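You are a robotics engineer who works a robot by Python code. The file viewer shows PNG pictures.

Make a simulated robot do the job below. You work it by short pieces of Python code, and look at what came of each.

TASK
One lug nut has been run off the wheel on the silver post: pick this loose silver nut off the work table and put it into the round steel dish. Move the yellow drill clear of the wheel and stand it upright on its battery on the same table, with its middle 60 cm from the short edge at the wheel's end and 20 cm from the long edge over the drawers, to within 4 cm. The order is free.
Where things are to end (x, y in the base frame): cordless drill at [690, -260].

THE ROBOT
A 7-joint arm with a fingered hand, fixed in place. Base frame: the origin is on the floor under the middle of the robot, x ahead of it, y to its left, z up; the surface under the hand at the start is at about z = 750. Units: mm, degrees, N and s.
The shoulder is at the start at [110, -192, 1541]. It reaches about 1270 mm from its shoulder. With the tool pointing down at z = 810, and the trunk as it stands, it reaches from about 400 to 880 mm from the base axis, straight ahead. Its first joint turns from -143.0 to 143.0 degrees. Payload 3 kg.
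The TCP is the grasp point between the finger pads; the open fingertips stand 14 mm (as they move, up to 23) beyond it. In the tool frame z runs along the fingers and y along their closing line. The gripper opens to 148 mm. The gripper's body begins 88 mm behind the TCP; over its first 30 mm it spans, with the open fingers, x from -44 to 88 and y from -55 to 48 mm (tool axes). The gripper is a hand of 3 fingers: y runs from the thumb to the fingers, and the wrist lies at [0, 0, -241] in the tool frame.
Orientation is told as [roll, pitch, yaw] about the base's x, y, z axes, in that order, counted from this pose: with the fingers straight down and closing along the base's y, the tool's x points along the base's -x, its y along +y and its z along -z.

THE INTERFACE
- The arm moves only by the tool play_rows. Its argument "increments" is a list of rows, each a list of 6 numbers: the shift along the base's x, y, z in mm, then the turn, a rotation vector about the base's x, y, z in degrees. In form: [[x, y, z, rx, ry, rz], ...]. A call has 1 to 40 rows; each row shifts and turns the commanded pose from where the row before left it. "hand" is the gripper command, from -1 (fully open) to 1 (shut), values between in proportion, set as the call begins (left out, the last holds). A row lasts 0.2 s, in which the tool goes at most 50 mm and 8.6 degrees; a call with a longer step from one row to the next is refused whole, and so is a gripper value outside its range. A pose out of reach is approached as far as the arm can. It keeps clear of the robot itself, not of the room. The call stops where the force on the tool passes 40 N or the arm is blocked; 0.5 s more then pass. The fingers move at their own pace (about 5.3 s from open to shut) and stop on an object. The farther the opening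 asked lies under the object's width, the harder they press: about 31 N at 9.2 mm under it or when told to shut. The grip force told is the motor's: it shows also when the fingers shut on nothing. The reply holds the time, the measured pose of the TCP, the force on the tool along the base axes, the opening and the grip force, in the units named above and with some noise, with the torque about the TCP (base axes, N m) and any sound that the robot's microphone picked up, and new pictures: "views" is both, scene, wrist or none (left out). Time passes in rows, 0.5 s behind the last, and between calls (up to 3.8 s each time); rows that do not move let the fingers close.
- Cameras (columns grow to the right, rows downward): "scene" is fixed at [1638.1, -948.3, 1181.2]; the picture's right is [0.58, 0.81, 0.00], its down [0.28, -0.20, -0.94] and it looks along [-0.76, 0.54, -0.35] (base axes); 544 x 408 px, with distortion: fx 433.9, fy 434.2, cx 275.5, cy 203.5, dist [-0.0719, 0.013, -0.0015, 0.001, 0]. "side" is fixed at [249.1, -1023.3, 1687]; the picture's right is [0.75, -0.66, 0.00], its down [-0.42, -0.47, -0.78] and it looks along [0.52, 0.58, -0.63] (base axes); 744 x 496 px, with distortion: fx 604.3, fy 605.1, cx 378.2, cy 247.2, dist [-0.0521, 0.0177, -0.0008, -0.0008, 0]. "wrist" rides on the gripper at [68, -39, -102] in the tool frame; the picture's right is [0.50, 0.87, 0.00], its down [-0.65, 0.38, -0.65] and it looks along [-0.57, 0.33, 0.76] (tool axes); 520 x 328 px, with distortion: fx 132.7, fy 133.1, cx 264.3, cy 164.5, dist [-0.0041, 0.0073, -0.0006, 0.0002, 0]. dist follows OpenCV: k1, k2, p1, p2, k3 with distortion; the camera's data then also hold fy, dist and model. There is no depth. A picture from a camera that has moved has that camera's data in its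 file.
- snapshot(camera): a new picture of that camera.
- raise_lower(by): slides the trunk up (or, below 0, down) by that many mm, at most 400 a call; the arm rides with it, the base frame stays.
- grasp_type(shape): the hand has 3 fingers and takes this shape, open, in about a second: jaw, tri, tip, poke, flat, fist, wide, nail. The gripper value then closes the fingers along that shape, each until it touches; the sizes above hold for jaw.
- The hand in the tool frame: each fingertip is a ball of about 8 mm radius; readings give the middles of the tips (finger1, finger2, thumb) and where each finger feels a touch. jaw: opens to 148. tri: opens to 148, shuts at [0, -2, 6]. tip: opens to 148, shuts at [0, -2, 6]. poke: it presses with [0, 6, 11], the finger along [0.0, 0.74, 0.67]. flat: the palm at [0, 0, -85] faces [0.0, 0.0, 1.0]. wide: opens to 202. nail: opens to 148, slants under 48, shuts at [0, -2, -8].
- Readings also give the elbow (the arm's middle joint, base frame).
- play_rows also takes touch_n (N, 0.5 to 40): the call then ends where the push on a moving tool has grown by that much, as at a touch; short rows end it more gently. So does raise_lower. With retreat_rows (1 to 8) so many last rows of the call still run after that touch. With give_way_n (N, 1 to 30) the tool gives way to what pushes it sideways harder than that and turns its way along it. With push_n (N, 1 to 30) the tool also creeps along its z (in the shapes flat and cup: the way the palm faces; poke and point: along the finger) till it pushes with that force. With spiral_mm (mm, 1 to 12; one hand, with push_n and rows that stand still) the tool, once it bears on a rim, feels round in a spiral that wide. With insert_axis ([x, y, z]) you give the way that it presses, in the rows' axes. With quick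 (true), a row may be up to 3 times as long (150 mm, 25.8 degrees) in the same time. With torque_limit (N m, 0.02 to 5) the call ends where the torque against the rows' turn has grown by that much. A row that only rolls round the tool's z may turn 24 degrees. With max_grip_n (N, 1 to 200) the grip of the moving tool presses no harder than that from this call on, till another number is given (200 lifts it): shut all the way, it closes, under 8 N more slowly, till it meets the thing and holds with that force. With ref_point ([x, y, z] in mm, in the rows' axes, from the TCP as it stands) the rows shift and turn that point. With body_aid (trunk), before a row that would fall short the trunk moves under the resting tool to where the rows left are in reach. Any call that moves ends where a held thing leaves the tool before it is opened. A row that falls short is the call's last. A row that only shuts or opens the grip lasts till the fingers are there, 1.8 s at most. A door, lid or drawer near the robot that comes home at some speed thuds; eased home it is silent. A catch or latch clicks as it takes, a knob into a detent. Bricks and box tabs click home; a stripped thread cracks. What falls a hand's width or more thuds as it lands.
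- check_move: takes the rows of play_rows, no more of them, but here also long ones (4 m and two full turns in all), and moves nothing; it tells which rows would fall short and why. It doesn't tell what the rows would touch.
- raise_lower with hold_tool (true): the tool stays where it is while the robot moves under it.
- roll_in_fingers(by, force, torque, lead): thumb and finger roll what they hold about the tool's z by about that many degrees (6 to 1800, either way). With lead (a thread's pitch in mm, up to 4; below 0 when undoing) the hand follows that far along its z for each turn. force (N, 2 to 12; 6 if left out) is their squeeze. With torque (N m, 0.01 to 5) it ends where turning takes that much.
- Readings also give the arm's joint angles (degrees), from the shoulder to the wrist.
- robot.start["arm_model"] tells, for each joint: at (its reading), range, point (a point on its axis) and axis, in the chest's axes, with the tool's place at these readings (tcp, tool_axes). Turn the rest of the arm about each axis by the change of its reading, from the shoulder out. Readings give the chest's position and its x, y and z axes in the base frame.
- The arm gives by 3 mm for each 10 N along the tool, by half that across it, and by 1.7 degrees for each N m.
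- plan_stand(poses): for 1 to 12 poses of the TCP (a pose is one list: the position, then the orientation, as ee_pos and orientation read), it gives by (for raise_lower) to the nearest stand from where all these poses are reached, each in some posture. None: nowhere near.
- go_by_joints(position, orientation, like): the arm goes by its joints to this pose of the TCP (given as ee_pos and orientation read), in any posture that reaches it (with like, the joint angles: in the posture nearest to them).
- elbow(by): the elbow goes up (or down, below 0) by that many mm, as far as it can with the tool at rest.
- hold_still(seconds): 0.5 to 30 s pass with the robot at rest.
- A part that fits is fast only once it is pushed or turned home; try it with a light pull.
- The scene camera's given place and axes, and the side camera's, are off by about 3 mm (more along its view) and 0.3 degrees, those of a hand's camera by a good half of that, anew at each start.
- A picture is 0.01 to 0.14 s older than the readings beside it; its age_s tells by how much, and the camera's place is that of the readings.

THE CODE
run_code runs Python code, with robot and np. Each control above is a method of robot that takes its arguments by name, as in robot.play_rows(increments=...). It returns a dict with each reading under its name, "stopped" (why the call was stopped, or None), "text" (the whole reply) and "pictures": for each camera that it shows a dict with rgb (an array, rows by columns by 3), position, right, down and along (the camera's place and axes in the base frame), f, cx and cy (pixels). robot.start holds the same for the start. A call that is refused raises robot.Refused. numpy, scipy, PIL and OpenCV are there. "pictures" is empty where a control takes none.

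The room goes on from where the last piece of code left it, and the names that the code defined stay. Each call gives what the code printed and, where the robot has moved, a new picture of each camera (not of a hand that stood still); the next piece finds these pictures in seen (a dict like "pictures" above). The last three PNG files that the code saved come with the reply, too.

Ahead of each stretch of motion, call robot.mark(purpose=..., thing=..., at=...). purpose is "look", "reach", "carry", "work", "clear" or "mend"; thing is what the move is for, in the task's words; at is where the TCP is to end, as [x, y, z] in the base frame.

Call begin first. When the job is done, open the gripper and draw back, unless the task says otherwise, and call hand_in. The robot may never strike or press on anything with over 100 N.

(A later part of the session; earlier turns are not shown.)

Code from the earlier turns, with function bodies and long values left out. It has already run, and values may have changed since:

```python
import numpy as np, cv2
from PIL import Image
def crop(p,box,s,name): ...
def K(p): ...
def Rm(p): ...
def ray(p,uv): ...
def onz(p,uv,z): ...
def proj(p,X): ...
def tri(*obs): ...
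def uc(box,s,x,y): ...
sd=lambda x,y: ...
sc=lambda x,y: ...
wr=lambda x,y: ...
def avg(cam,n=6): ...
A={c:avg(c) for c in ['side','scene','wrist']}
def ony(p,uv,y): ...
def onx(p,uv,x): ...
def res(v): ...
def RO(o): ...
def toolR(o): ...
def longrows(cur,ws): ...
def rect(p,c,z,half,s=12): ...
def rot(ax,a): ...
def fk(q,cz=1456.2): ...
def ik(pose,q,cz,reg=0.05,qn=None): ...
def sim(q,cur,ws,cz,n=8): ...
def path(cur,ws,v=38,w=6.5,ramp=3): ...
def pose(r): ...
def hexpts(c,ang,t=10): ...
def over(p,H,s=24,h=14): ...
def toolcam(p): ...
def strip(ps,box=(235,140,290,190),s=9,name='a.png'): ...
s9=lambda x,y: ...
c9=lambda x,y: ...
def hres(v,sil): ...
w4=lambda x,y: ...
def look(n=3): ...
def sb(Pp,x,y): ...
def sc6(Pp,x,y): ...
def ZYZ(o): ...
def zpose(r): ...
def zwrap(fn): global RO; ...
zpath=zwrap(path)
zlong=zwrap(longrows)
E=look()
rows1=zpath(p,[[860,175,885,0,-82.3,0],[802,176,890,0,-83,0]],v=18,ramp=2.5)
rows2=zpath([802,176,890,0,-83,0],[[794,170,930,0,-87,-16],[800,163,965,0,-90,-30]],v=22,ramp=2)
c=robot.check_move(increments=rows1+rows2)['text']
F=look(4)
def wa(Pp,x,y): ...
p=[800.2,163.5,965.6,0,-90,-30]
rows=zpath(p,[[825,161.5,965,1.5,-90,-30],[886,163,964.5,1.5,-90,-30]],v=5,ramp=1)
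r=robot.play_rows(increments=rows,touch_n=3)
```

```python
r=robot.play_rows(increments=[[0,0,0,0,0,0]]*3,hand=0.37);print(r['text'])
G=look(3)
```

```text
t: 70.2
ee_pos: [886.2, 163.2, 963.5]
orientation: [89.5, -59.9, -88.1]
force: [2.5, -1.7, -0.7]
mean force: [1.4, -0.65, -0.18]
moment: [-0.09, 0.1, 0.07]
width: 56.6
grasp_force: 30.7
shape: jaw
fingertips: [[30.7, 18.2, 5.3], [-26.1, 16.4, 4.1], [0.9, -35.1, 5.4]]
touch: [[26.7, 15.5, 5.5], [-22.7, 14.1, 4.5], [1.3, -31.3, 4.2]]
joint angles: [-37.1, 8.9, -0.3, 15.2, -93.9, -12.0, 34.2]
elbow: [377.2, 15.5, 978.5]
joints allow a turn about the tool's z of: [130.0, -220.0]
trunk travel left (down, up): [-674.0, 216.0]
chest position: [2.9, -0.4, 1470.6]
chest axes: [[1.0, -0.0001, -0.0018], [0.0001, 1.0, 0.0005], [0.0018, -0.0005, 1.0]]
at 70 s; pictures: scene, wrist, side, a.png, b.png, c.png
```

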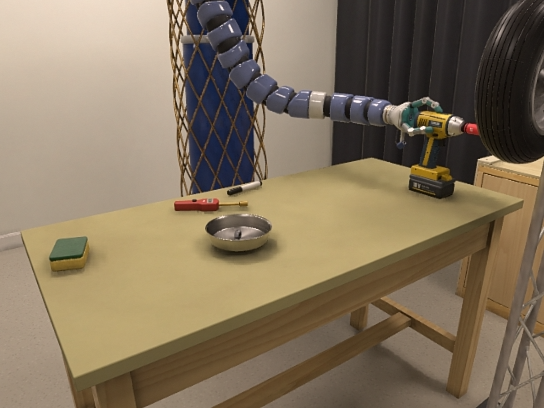

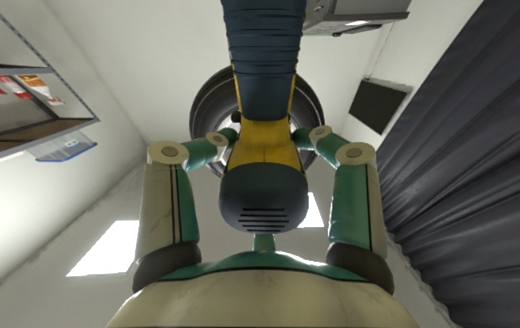

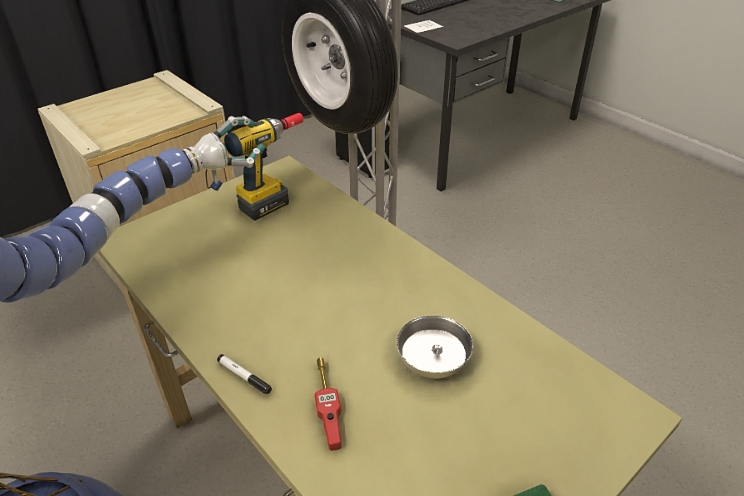

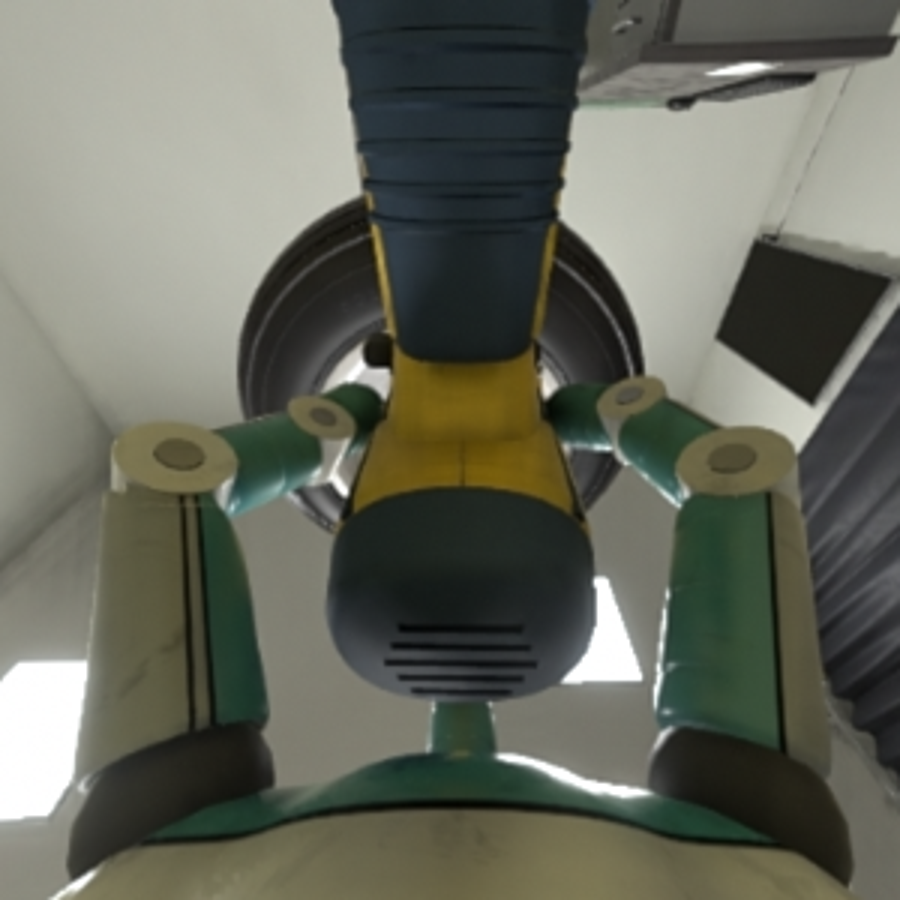

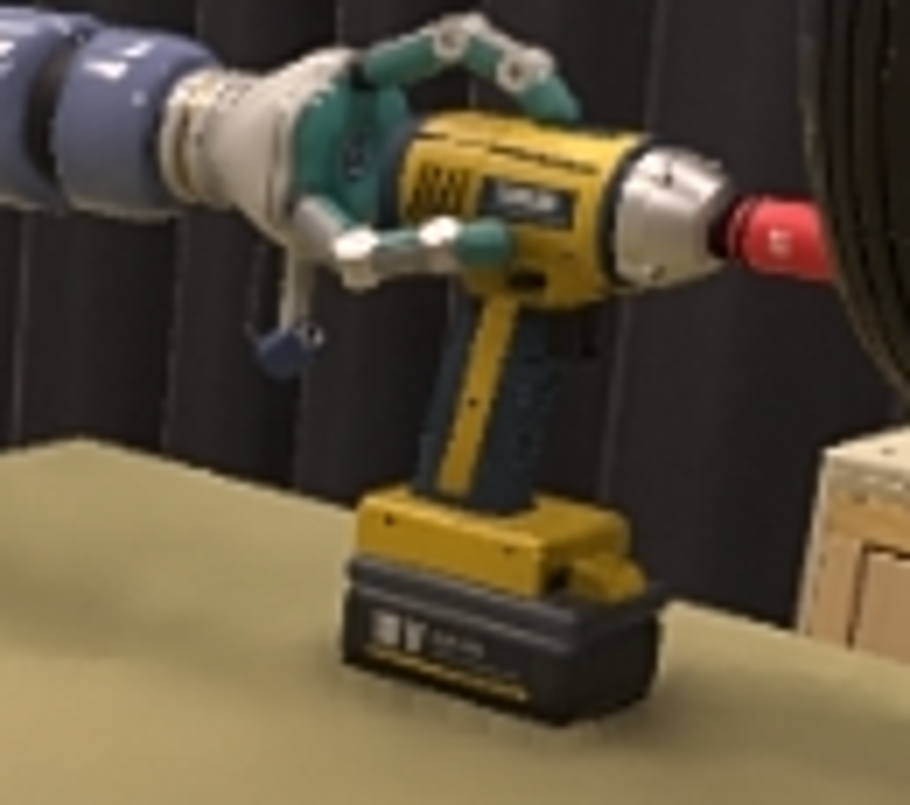

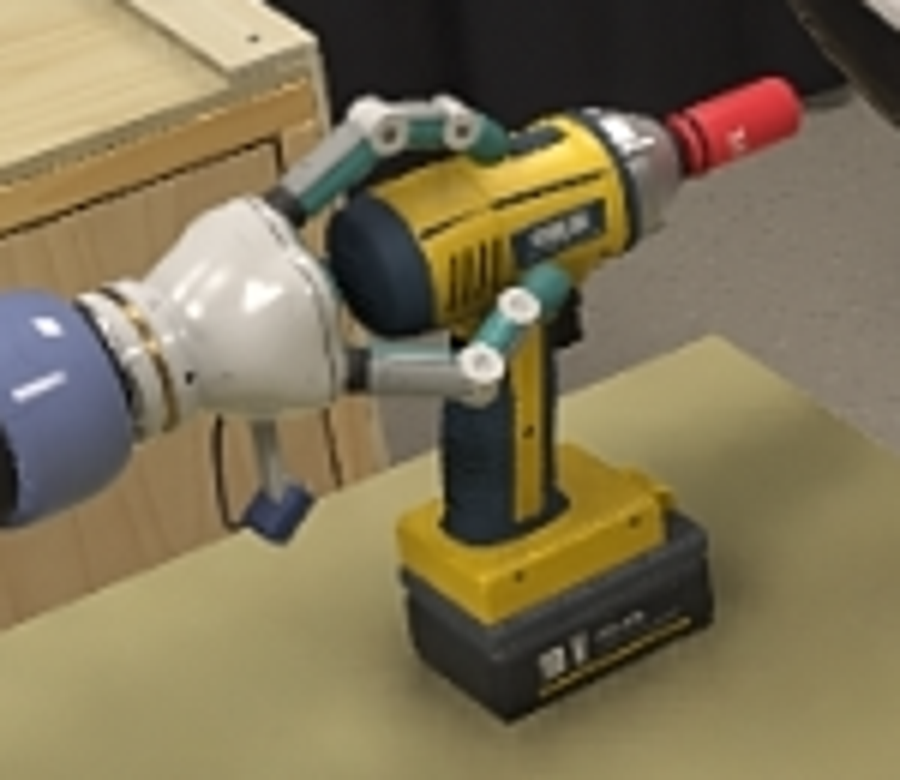

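```python
robot.mark(purpose='carry',thing='yellow drill',at=[679,-239,965])
r=robot.play_rows(increments=[[0,0,2,0,0,0],[0,0,3,0,0,0],[-1,0,4,0,0,0],[-2,-1,5,0,0,0],[-3,-2,4,0,0,0]]);print(r['text'])
G2=look(3)
```

```text
t: 71.7
ee_pos: [879.3, 160.3, 982.5]
orientation: [88.7, -59.7, -87.5]
force: [0.4, -0.9, -18.8]
moment: [0.12, 0.23, -0.02]
width: 57.7
grasp_force: 31.1
shape: jaw
fingertips: [[35.3, 14.7, 4.8], [-22.8, 14.8, 3.9], [0.1, -37.3, 4.7]]
touch: [[31.6, 11.5, 4.9], [-18.5, 13.1, 4.1], [0.7, -33.4, 5.2]]
joint angles: [-34.2, 8.2, -2.6, 16.9, -90.6, -11.6, 25.8]
elbow: [366.2, 15.9, 979.8]
joints allow a turn about the tool's z of: [140.0, -220.0]
trunk travel left (down, up): [-674.0, 216.0]
chest position: [4.7, 0.1, 1470.2]
chest axes: [[1.0, 0.0, -0.0027], [0.0, 1.0, 0.0002], [0.0027, -0.0002, 1.0]]
at 72 s; pictures: scene, wrist, side, a.png, b.png, c.png
```

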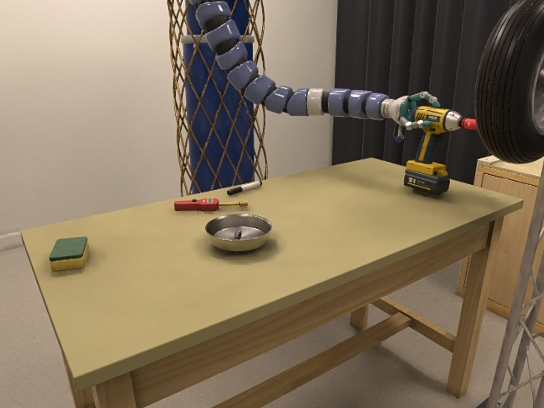

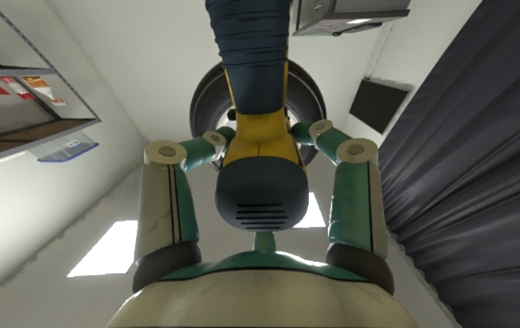

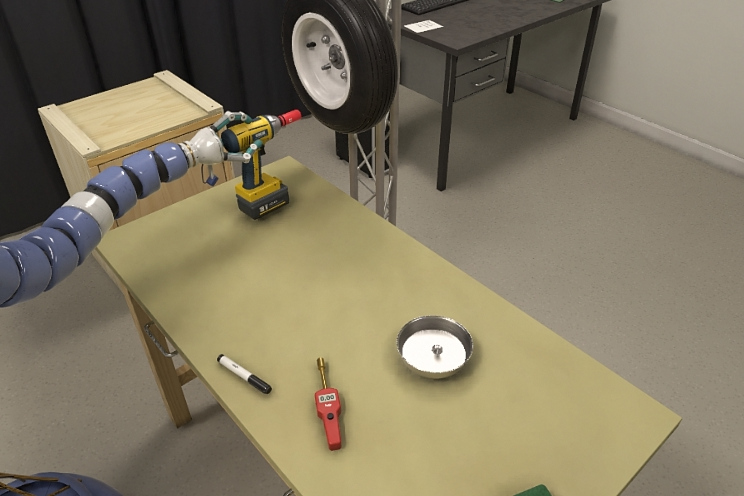

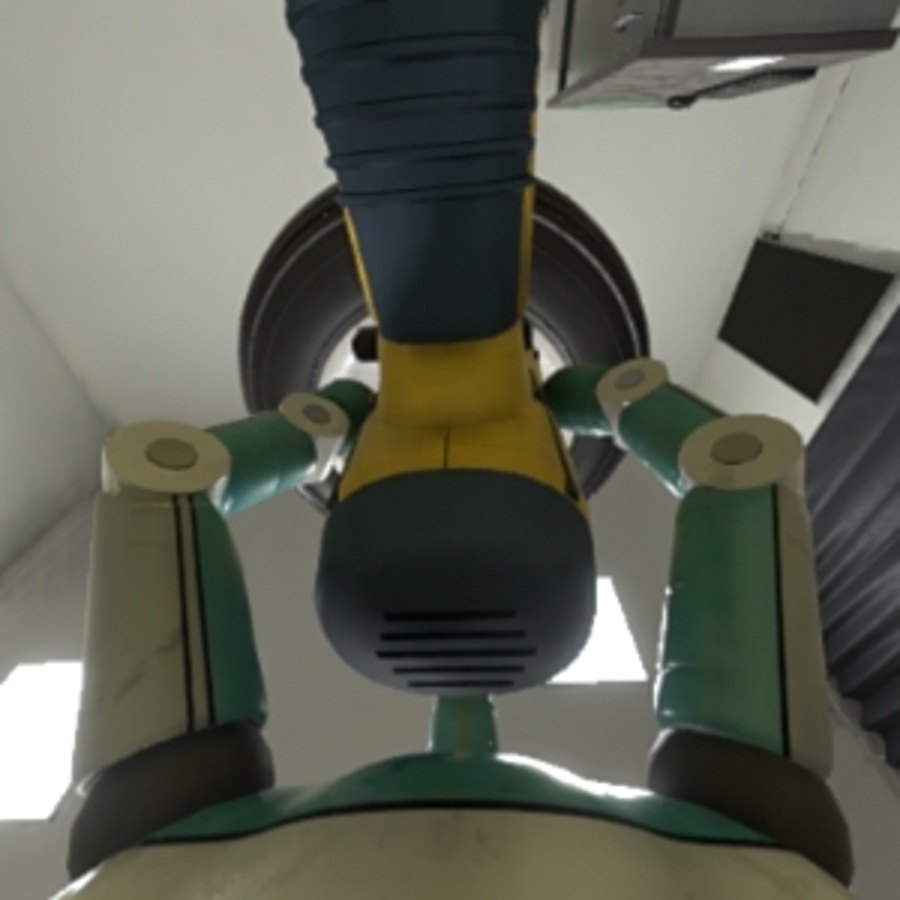

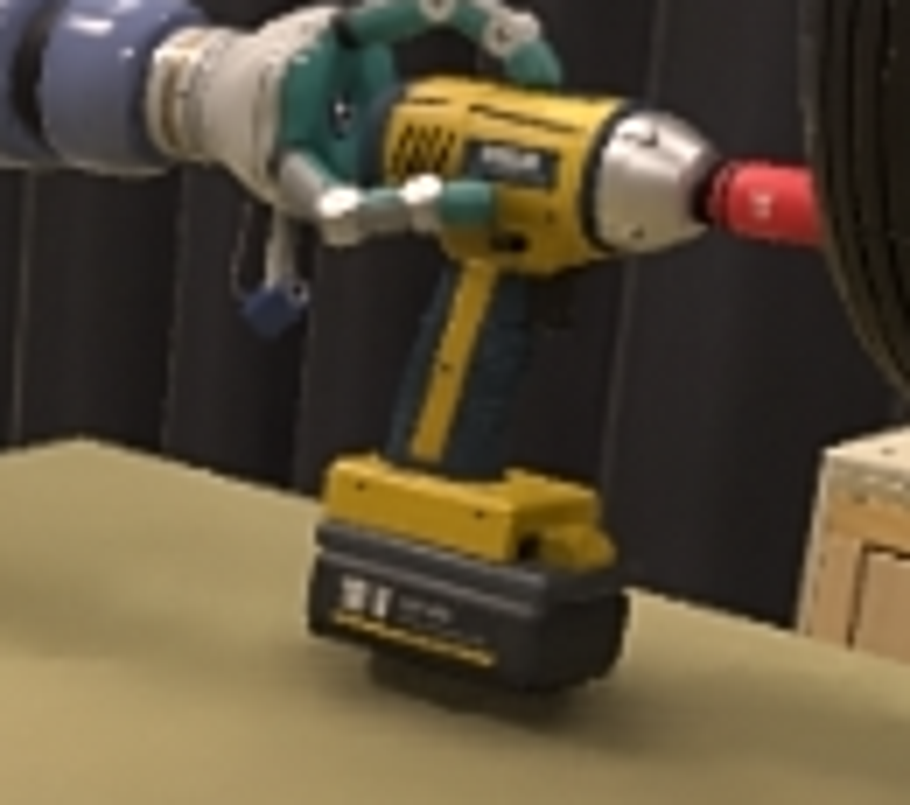

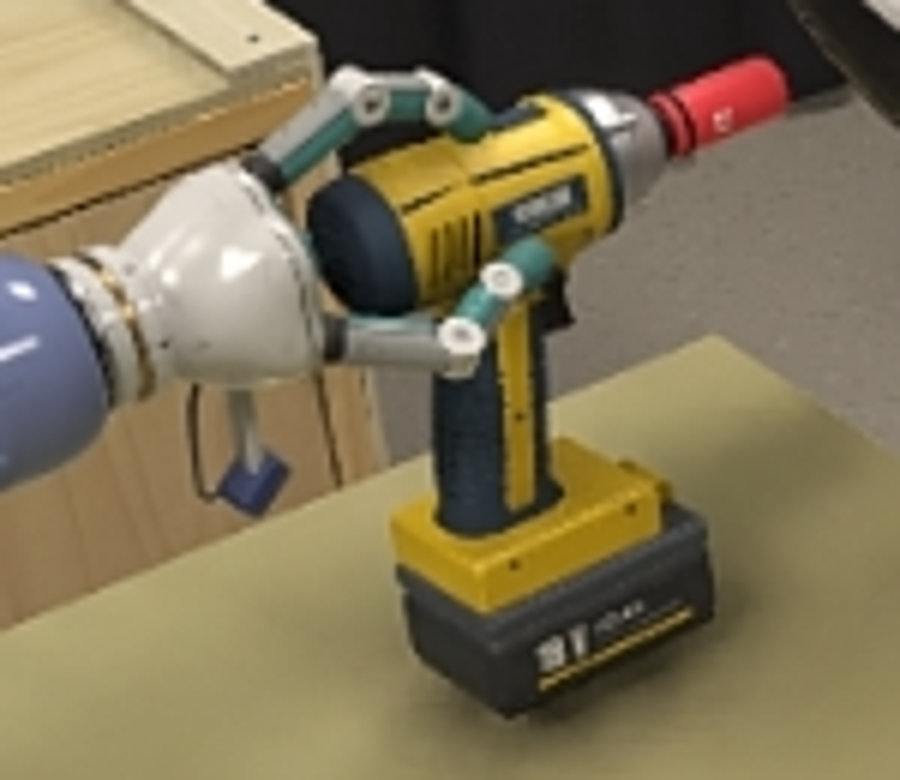

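```python
w=robot.snapshot(camera='wrist')['pictures']['wrist']
def shift(a,b,box=(225,20,300,160)):
    f=lambda p:cv2.cvtColor(p['rgb'],cv2.COLOR_RGB2GRAY)[box[1]:box[3],box[0]:box[2]].astype(np.float32)
    return cv2.phaseCorrelate(f(a),f(b),cv2.createHanningWindow((box[2]-box[0],box[3]-box[1]),cv2.CV_32F))[0]
print('drift px',shift(G2['wrist'],w))
p=[879.5,160.2,982.3,1.4,-90,-30]
dest=[681,-242,980,-62,-90.5,-32]
rows=zpath(p,[[858,120,992,-4,-90,-30.5],[705,-195,992,-55,-90.5,-32],dest],v=24,w=5,ramp=5)
c=robot.check_move(increments=rows+zlong(dest,[[681,-242,962,-62,-90.5,-32],[615,-118,965,-62,-90,-32]]))['text'];print(len(rows),c)
if c.startswith('every') and np.hypot(*shift(G2['wrist'],w))<1.5:
    r=robot.play_rows(increments=rows);print(r['text'])
def look2(n=3):
    D={c:avg(c,n) for c in ['wrist','scene','side']}
    crop(D['wrist'],(110,0,410,300),3,'a.png')
    crop(D['scene'],(190,90,340,240),6,'b.png')
    crop(D['side'],(200,200,400,400),5,'c.png');return D
G3=look2()
```

```text
drift px (0.5025967652195078, -0.010571293168666784)
24 every row is in reach
fingertips at the last pose, as now bent (base frame): [[645.0, -107.0, 943.0], [618.0, -121.0, 993.0], [590.0, -137.0, 945.0]]
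t: 77.1
ee_pos: [680.8, -241.9, 979.4]
orientation: [90.5, -57.8, -152.3]
force: [-1.1, 0.5, -17.9]
moment: [0.28, 0.06, -0.01]
width: 57.6
grasp_force: 30.8
shape: jaw
fingertips: [[35.3, 14.7, 4.8], [-22.8, 14.8, 3.9], [0.1, -37.3, 4.7]]
touch: [[32.4, 12.2, 5.2], [-18.9, 12.7, 4.3], [2.3, -33.2, 4.5]]
joint angles: [-30.0, 2.6, -2.5, 22.6, -95.6, -30.6, 23.9]
elbow: [292.0, -60.0, 942.0]
joints allow a turn about the tool's z of: [140.0, -200.0]
trunk travel left (down, up): [-674.0, 216.0]
chest position: [3.3, -2.5, 1471.0]
chest axes: [[1.0, 0.0, -0.0021], [0.0, 1.0, 0.0013], [0.0021, -0.0013, 1.0]]
at 77 s; pictures: scene, wrist, side, a.png, b.png, c.png
```

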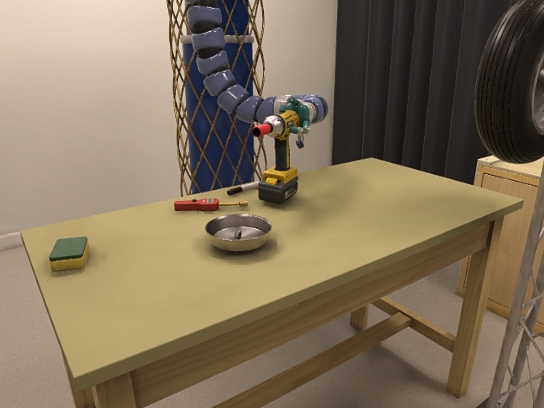

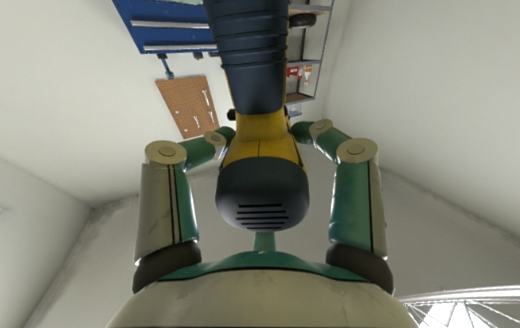

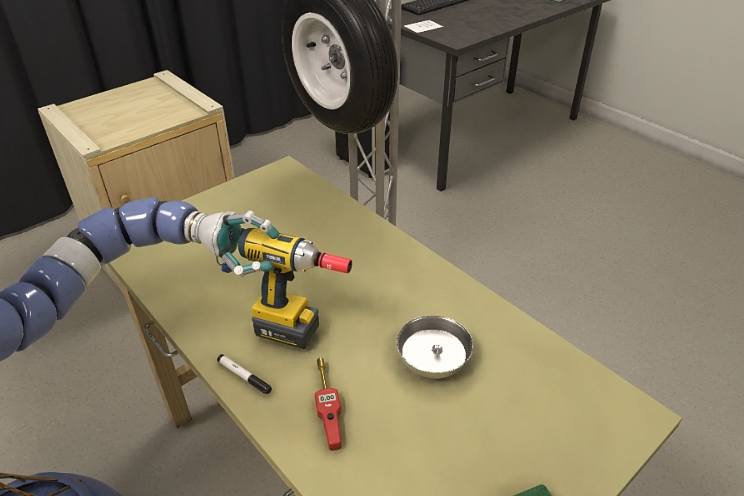

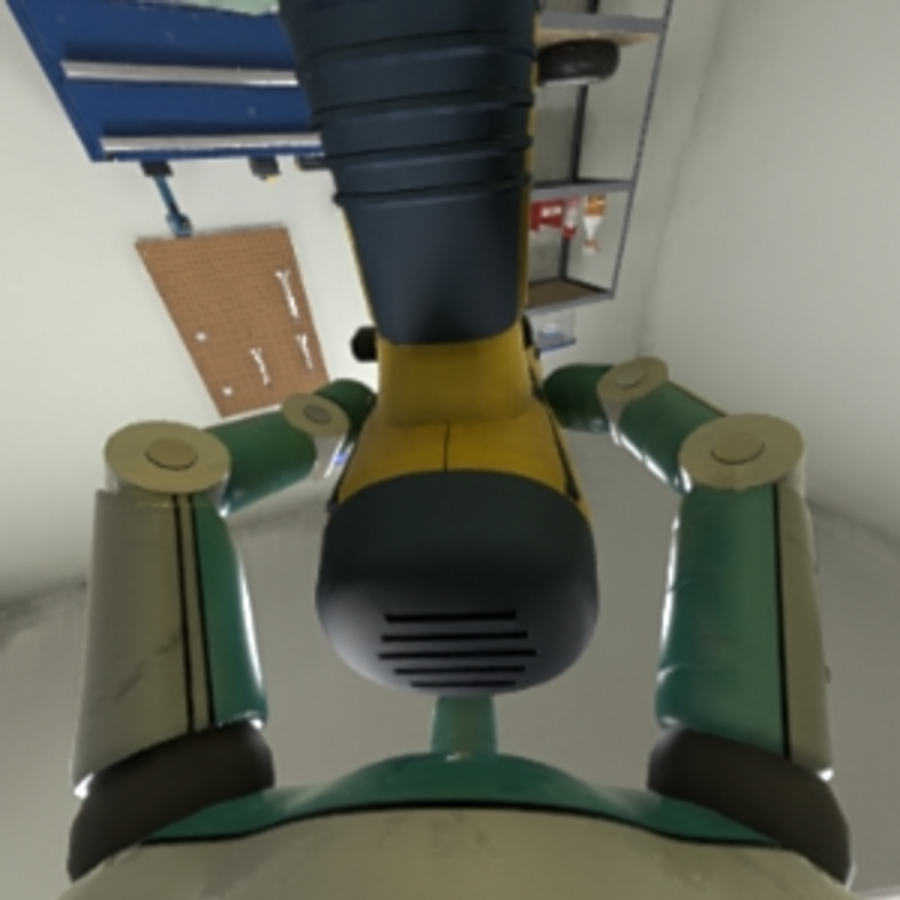

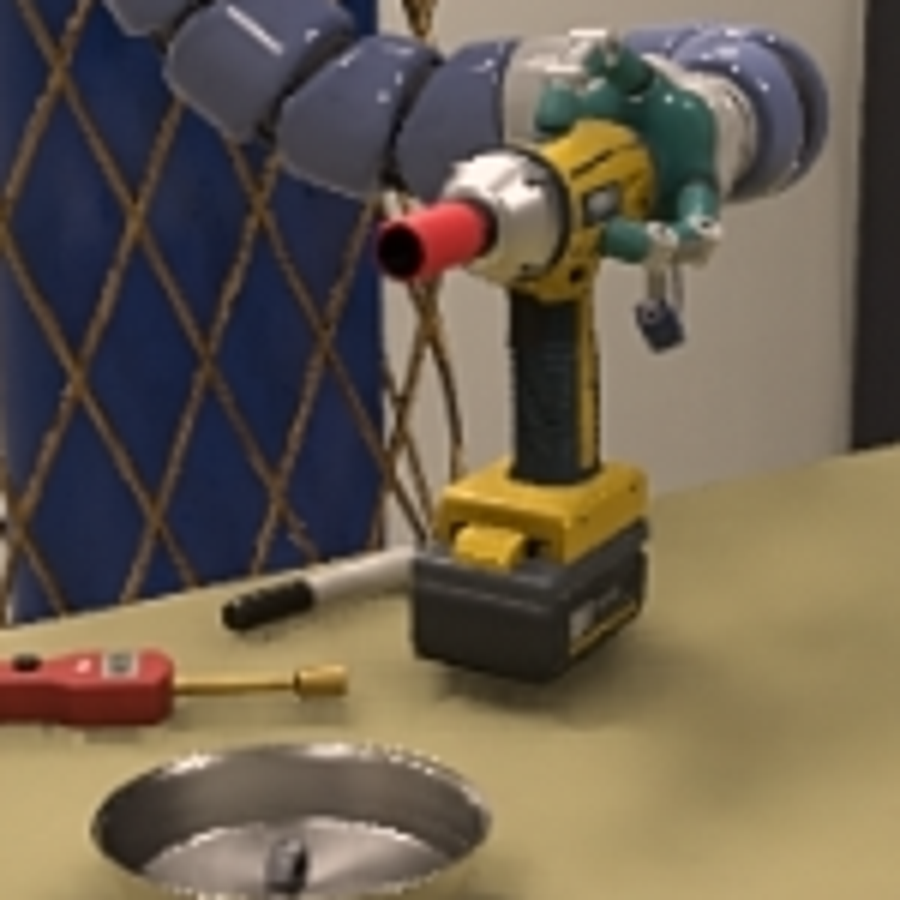

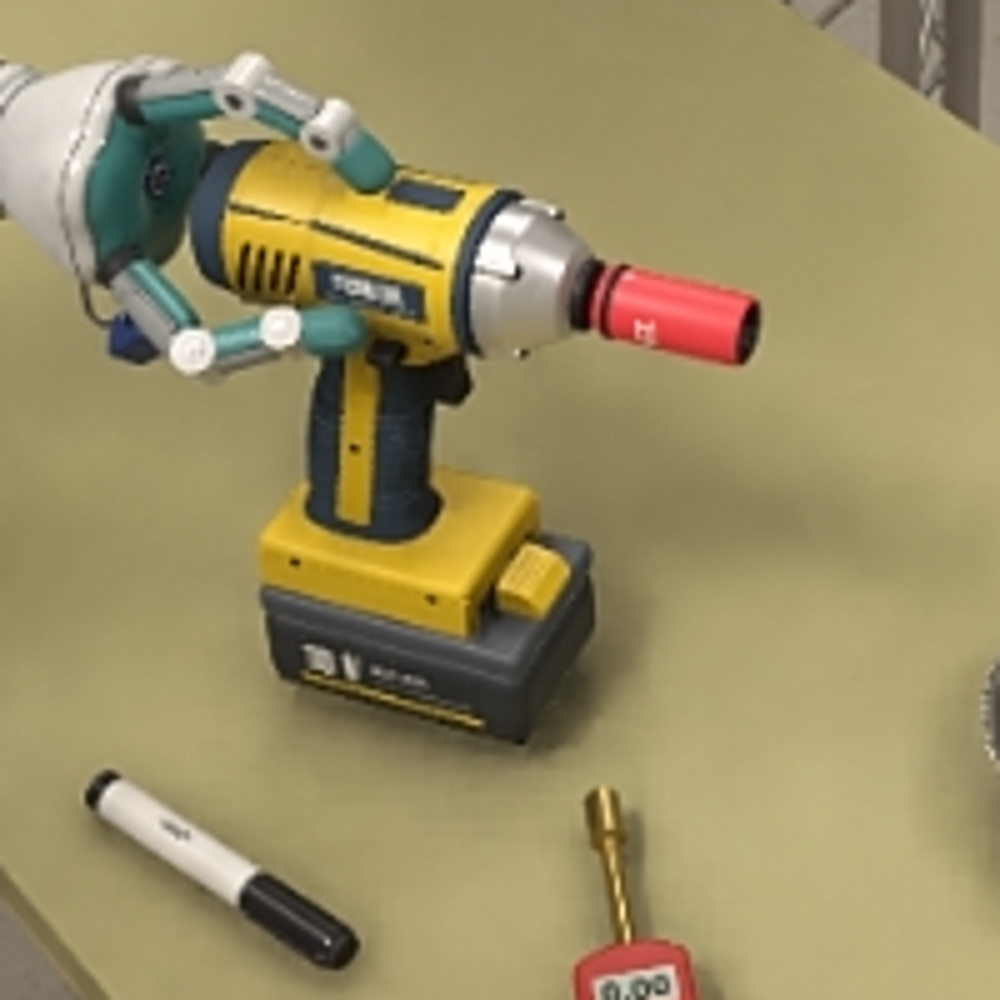

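```python
robot.mark(purpose='carry',thing='yellow drill',at=[683,-242,965])
ax=np.array([np.cos(np.radians(-62)),np.sin(np.radians(-62)),0])
rows=[[.7,0,-2.7]+[float(x) for x in ax*.35]]*3+[[0,0,-1.2,0,0,0]]*8
r=robot.play_rows(increments=rows,touch_n=16);print(r['text'])
G4=look2()
```

```text
t: 79.8
ee_pos: [683.4, -245.3, 968.3]
orientation: [90.7, -57.2, -152.6]
force: [-0.2, -2.4, -10.8]
moment: [0.24, 0.15, 0.05]
width: 57.6
grasp_force: 31.2
shape: jaw
fingertips: [[35.3, 14.7, 4.8], [-22.7, 16.5, 3.2], [0.1, -37.3, 4.7]]
touch: [[30.8, 12.7, 5.5], [-18.9, 13.4, 4.0], [1.1, -33.2, 4.9]]
joint angles: [-29.9, 2.8, -2.1, 22.0, -95.0, -30.6, 26.2]
elbow: [296.0, -60.1, 938.1]
joints allow a turn about the tool's z of: [140.0, -200.0]
trunk travel left (down, up): [-674.0, 216.0]
chest position: [2.8, -2.2, 1470.3]
chest axes: [[1.0, 0.0001, -0.0016], [-0.0001, 1.0, 0.0013], [0.0016, -0.0013, 1.0]]
stopped in row 11: the force on the tool changed by as much as was asked; the commanded pose now lies on the row's line, as far along as the tool got
at 80 s; pictures: scene, wrist, side, a.png, b.png, c.png
```

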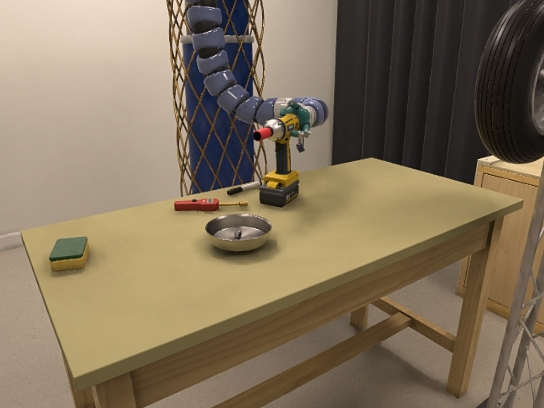

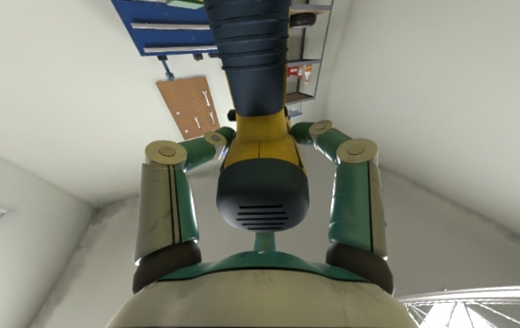

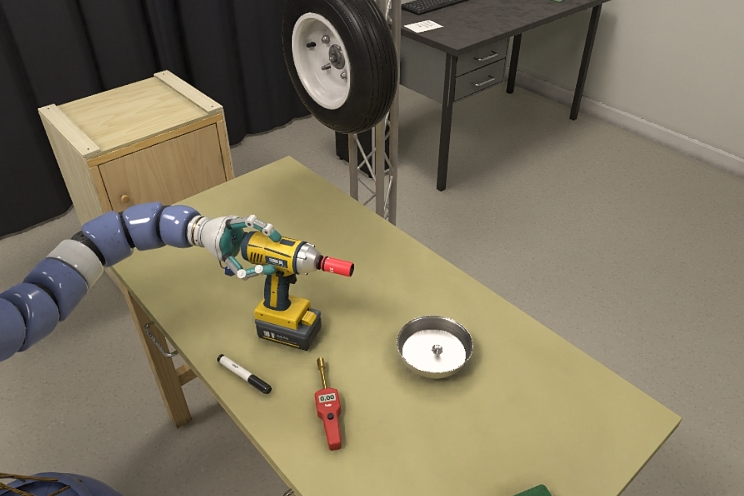

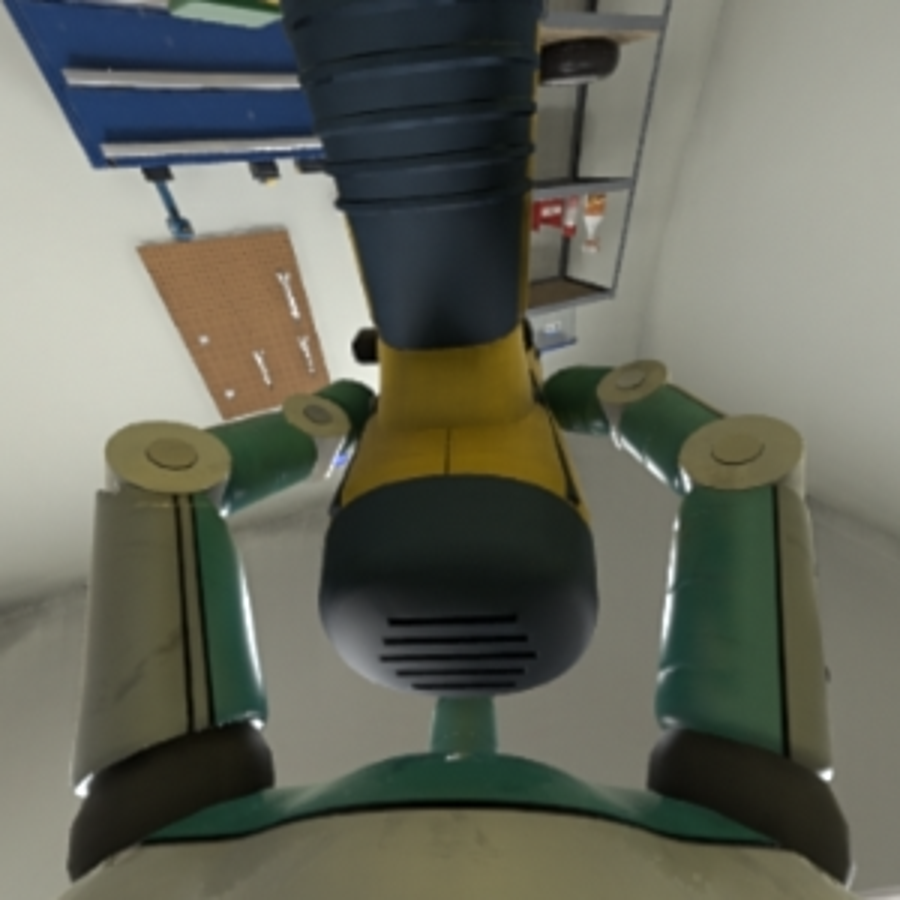

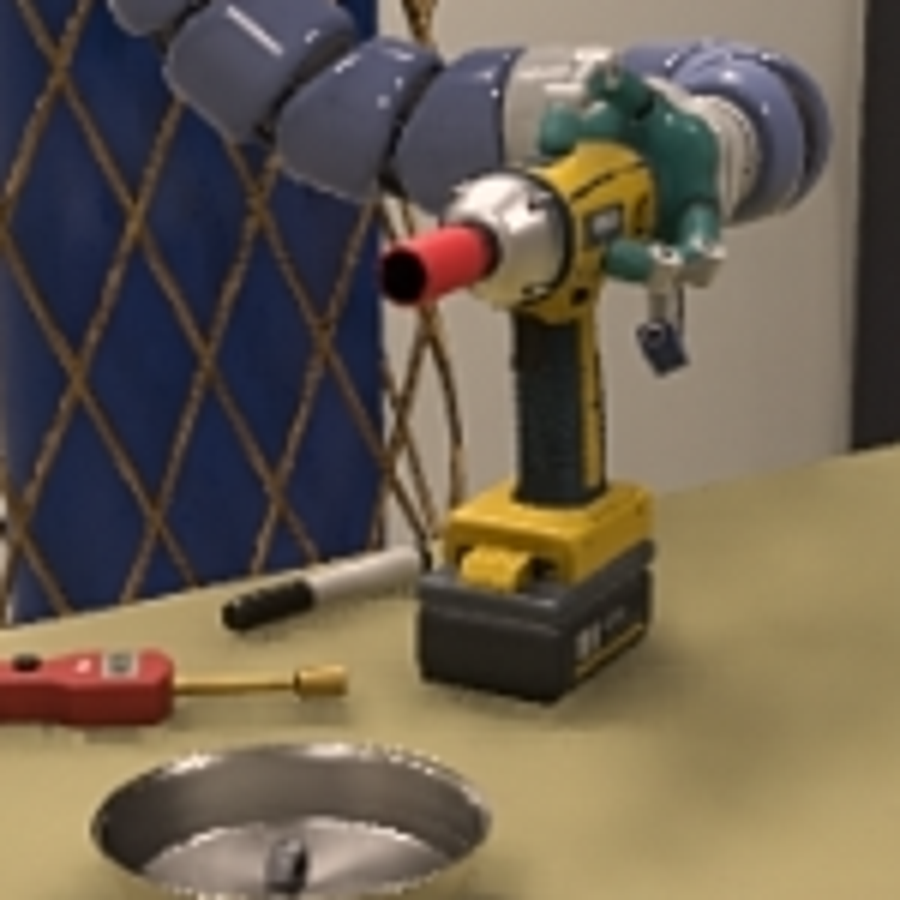

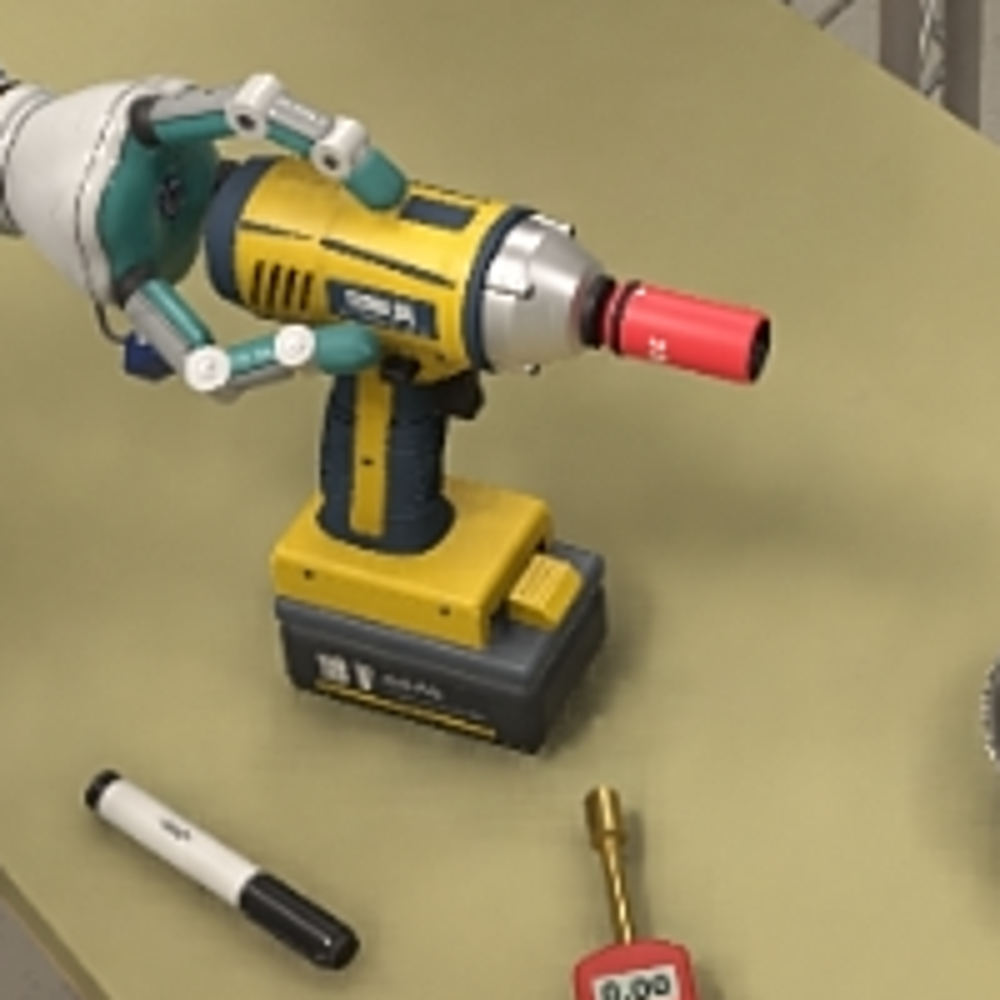

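```python
p=[683.2,-244.5,966.5,-62,-90.3,-33]
end=[p[0]-160*ax[0],p[1]-160*ax[1],966.5,-62,-90.3,-33]
robot.mark(purpose='clear',thing='yellow drill',at=[round(float(x)) for x in end[:3]])
r=robot.play_rows(increments=[[0,0,-1.5,0,0,0],[0,0,-.5,0,0,0]]+[[0,0,0,0,0,0]]*3,hand=-0.25);print(r['width'],r['force'],r['fingertips'],r['stopped'])
rows=zpath(p,[end],v=26,ramp=3)
c=robot.check_move(increments=rows)['text'];print(len(rows),c)
if c.startswith('every') and r['width']>80 and not r['stopped']:
    r=robot.play_rows(increments=rows,hand=-1);print(r['text'])
Z=look2(5)
```

```text
92.2 [0.6, -0.2, 0.5] [[46.2, 27.5, 6.4], [-47.0, 27.4, 6.1], [-0.1, -54.7, 6.2]] None
9 every row is in reach
fingertips at the last pose, as now bent (base frame): [[653.0, -83.0, 943.0], [608.0, -106.0, 1021.0], [571.0, -127.0, 936.0]]
t: 83.7
ee_pos: [608.7, -100.3, 967.6]
orientation: [91.1, -56.7, -152.8]
force: [0.4, -0.2, -0.1]
moment: [0.01, -0.02, 0.0]
width: 146.5
grasp_force: 0.1
shape: jaw
fingertips: [[71.0, 41.2, 6.2], [-71.3, 40.6, 6.2], [-0.1, -81.7, 6.2]]
joint angles: [-41.0, 4.0, -8.5, 20.1, -108.1, -35.2, 30.2]
elbow: [242.4, 32.9, 950.0]
joints allow a turn about the tool's z of: [140.0, -220.0]
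trunk travel left (down, up): [-674.0, 216.0]
chest position: [0.5, -0.8, 1469.6]
chest axes: [[1.0, 0.0, -0.0008], [0.0, 1.0, 0.0005], [0.0008, -0.0005, 1.0]]
at 84 s; pictures: scene, wrist, side, a.png, b.png, c.png
```

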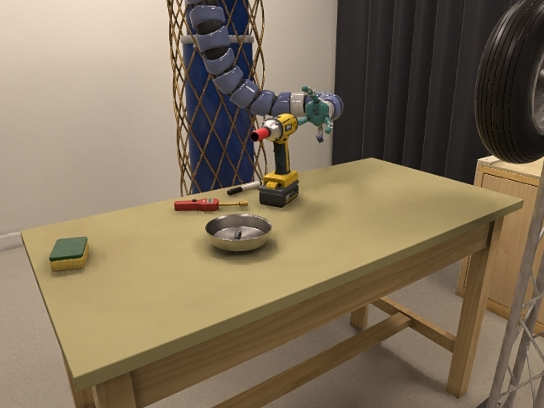

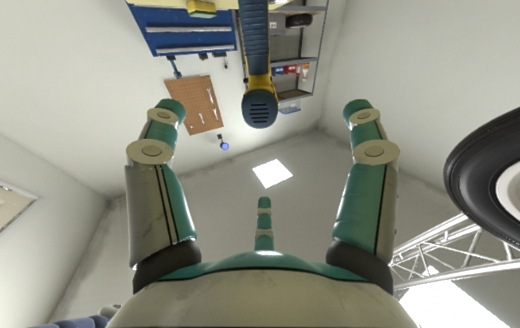

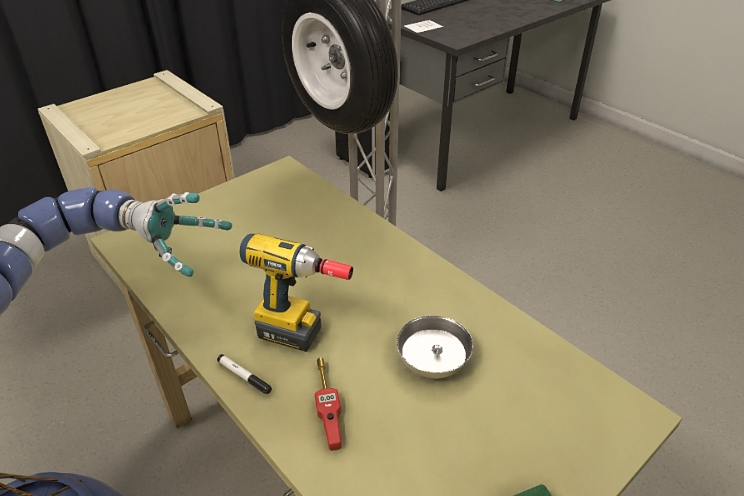

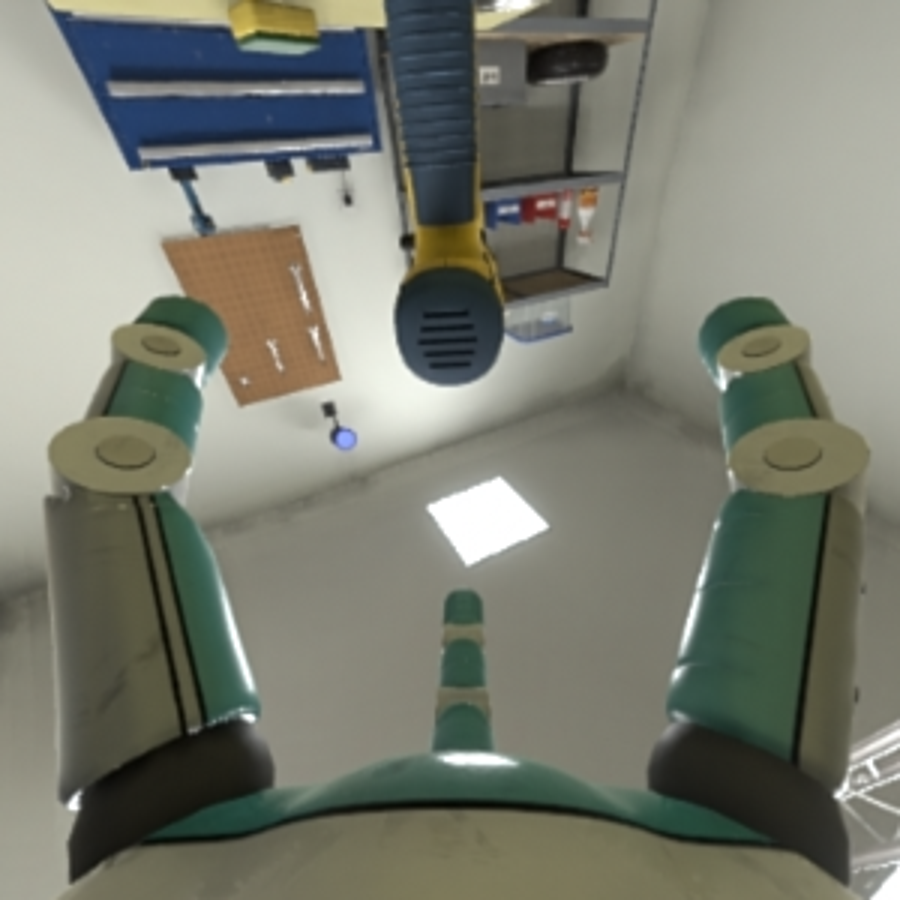

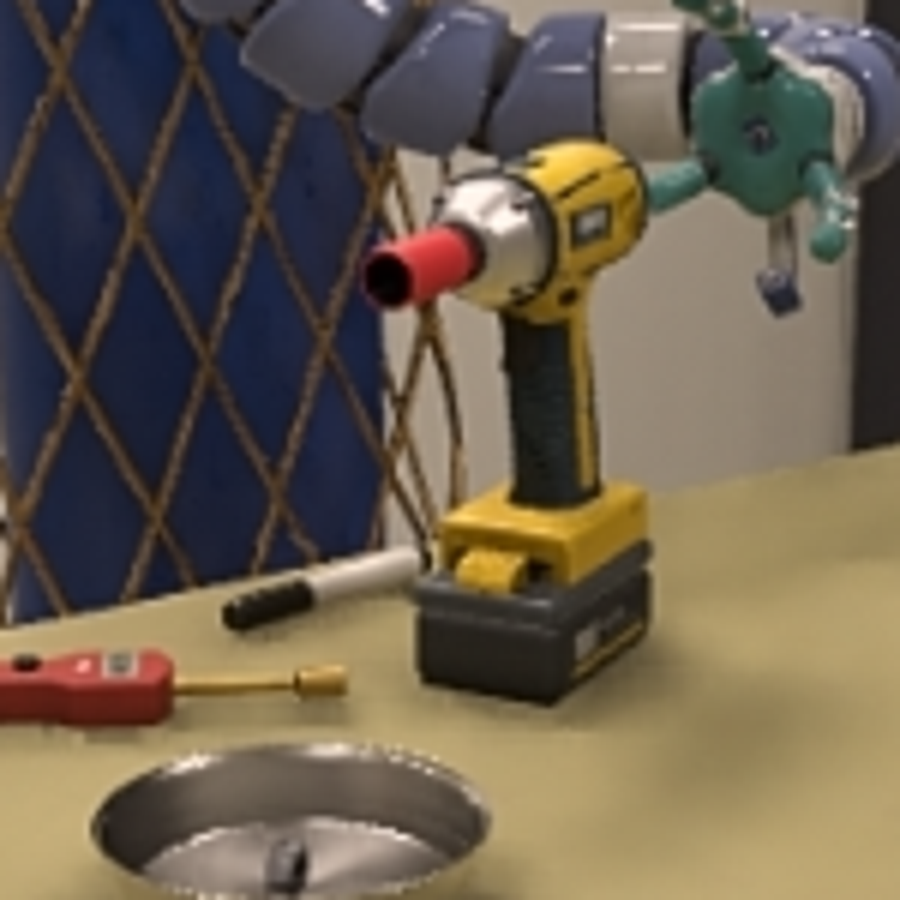

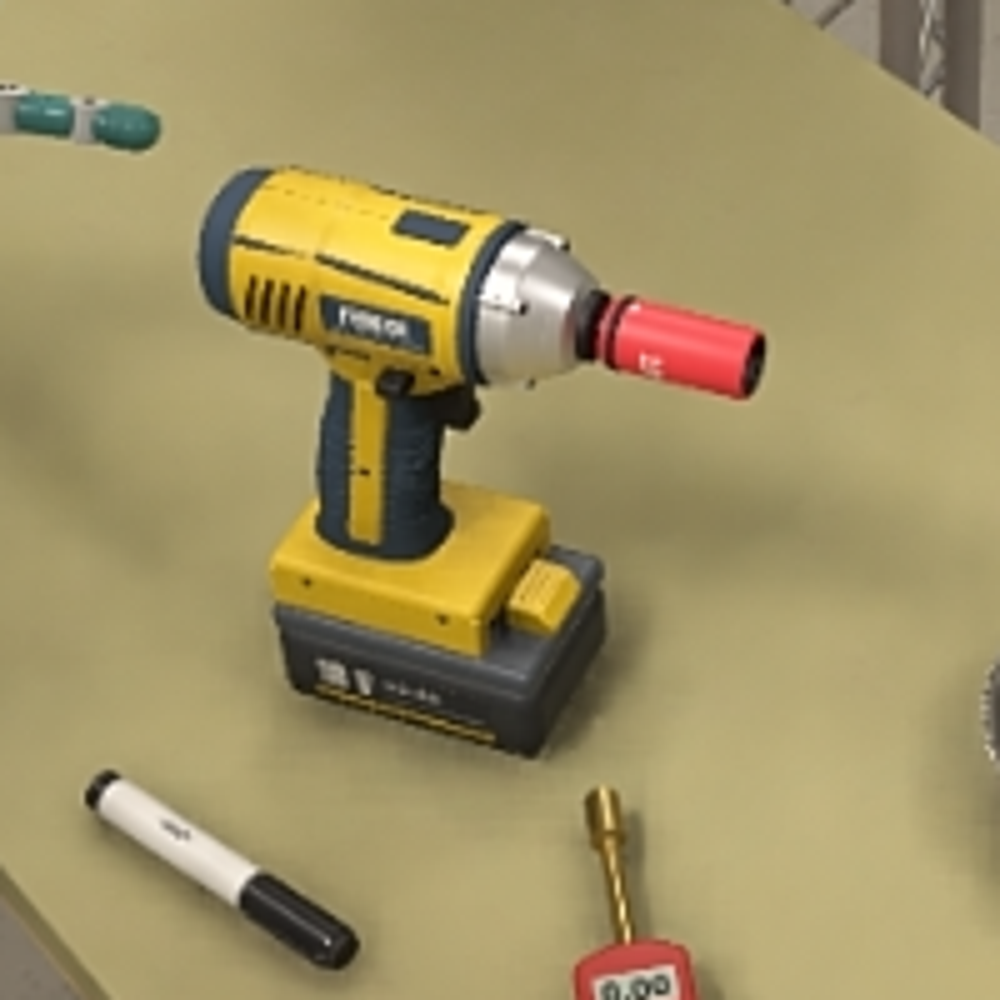

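```python
zb=lambda x,y:(Z['scene'],uc((190,90),6,x,y)); zc=lambda x,y:(Z['side'],uc((200,200),5,x,y))
fr=tri(zb(420,680),zc(537,758))[0];fl=tri(zb(552,704),zc(607,635))[0]
rr=onz(*zc(295,692),753);rl=onz(*zb(648,630),753)
m=(fr+fl+rr+rl)/4;print(fr,fl,rr.round(),rl.round(),'battery middle',m.round(),'off by',np.linalg.norm(m[:2]-[690,-260]).round())
tip=tri(zb(386,280),zc(755,362))[0];cap=tri((Z['wrist'],uc((110,0),3,447,341)),zc(205,235))[0]
print('tip',tip,'cap',cap,'middle of length',(tip+cap)/2,np.linalg.norm((tip+cap)[:2]/2-[690,-260]).round())
print('nut',tri((Z['scene'],(237.5,235)),(Z['side'],(437,350))))
Image.fromarray(((A['side']['rgb'].astype(int)+Z['side']['rgb'])//2).astype(np.uint8)).save('a.png')
```

```text
[ 682.2 -320.1  756.1] [ 743.6 -287.3  757. ] [ 630. -222.  753.] [ 682. -185.  753.] battery middle [ 685. -253.  755.] off by 9.0
tip [ 754.5 -380.8  965.5] cap [ 645.1 -183.9  962. ] middle of length [ 699.8  -282.35  963.75] 24.0
nut (array([ 868.2, -502.9,  775. ]), [0.2, 0.2])
at 84 s; pictures: a.png
```

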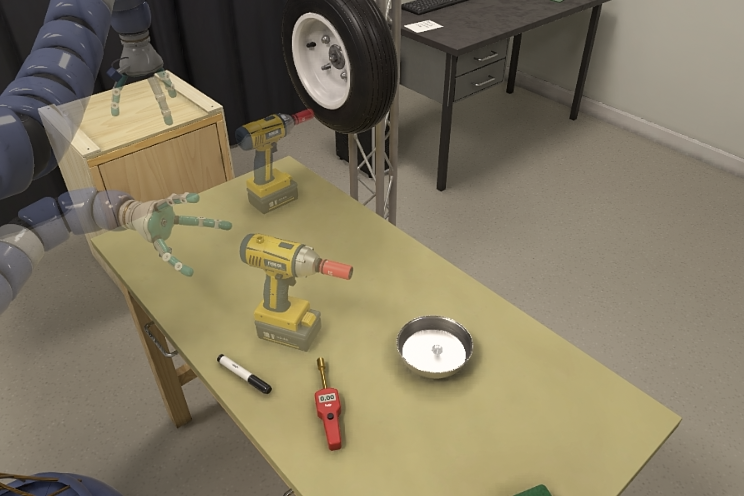

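Request:
hand_in()

```text
Handed in.
```

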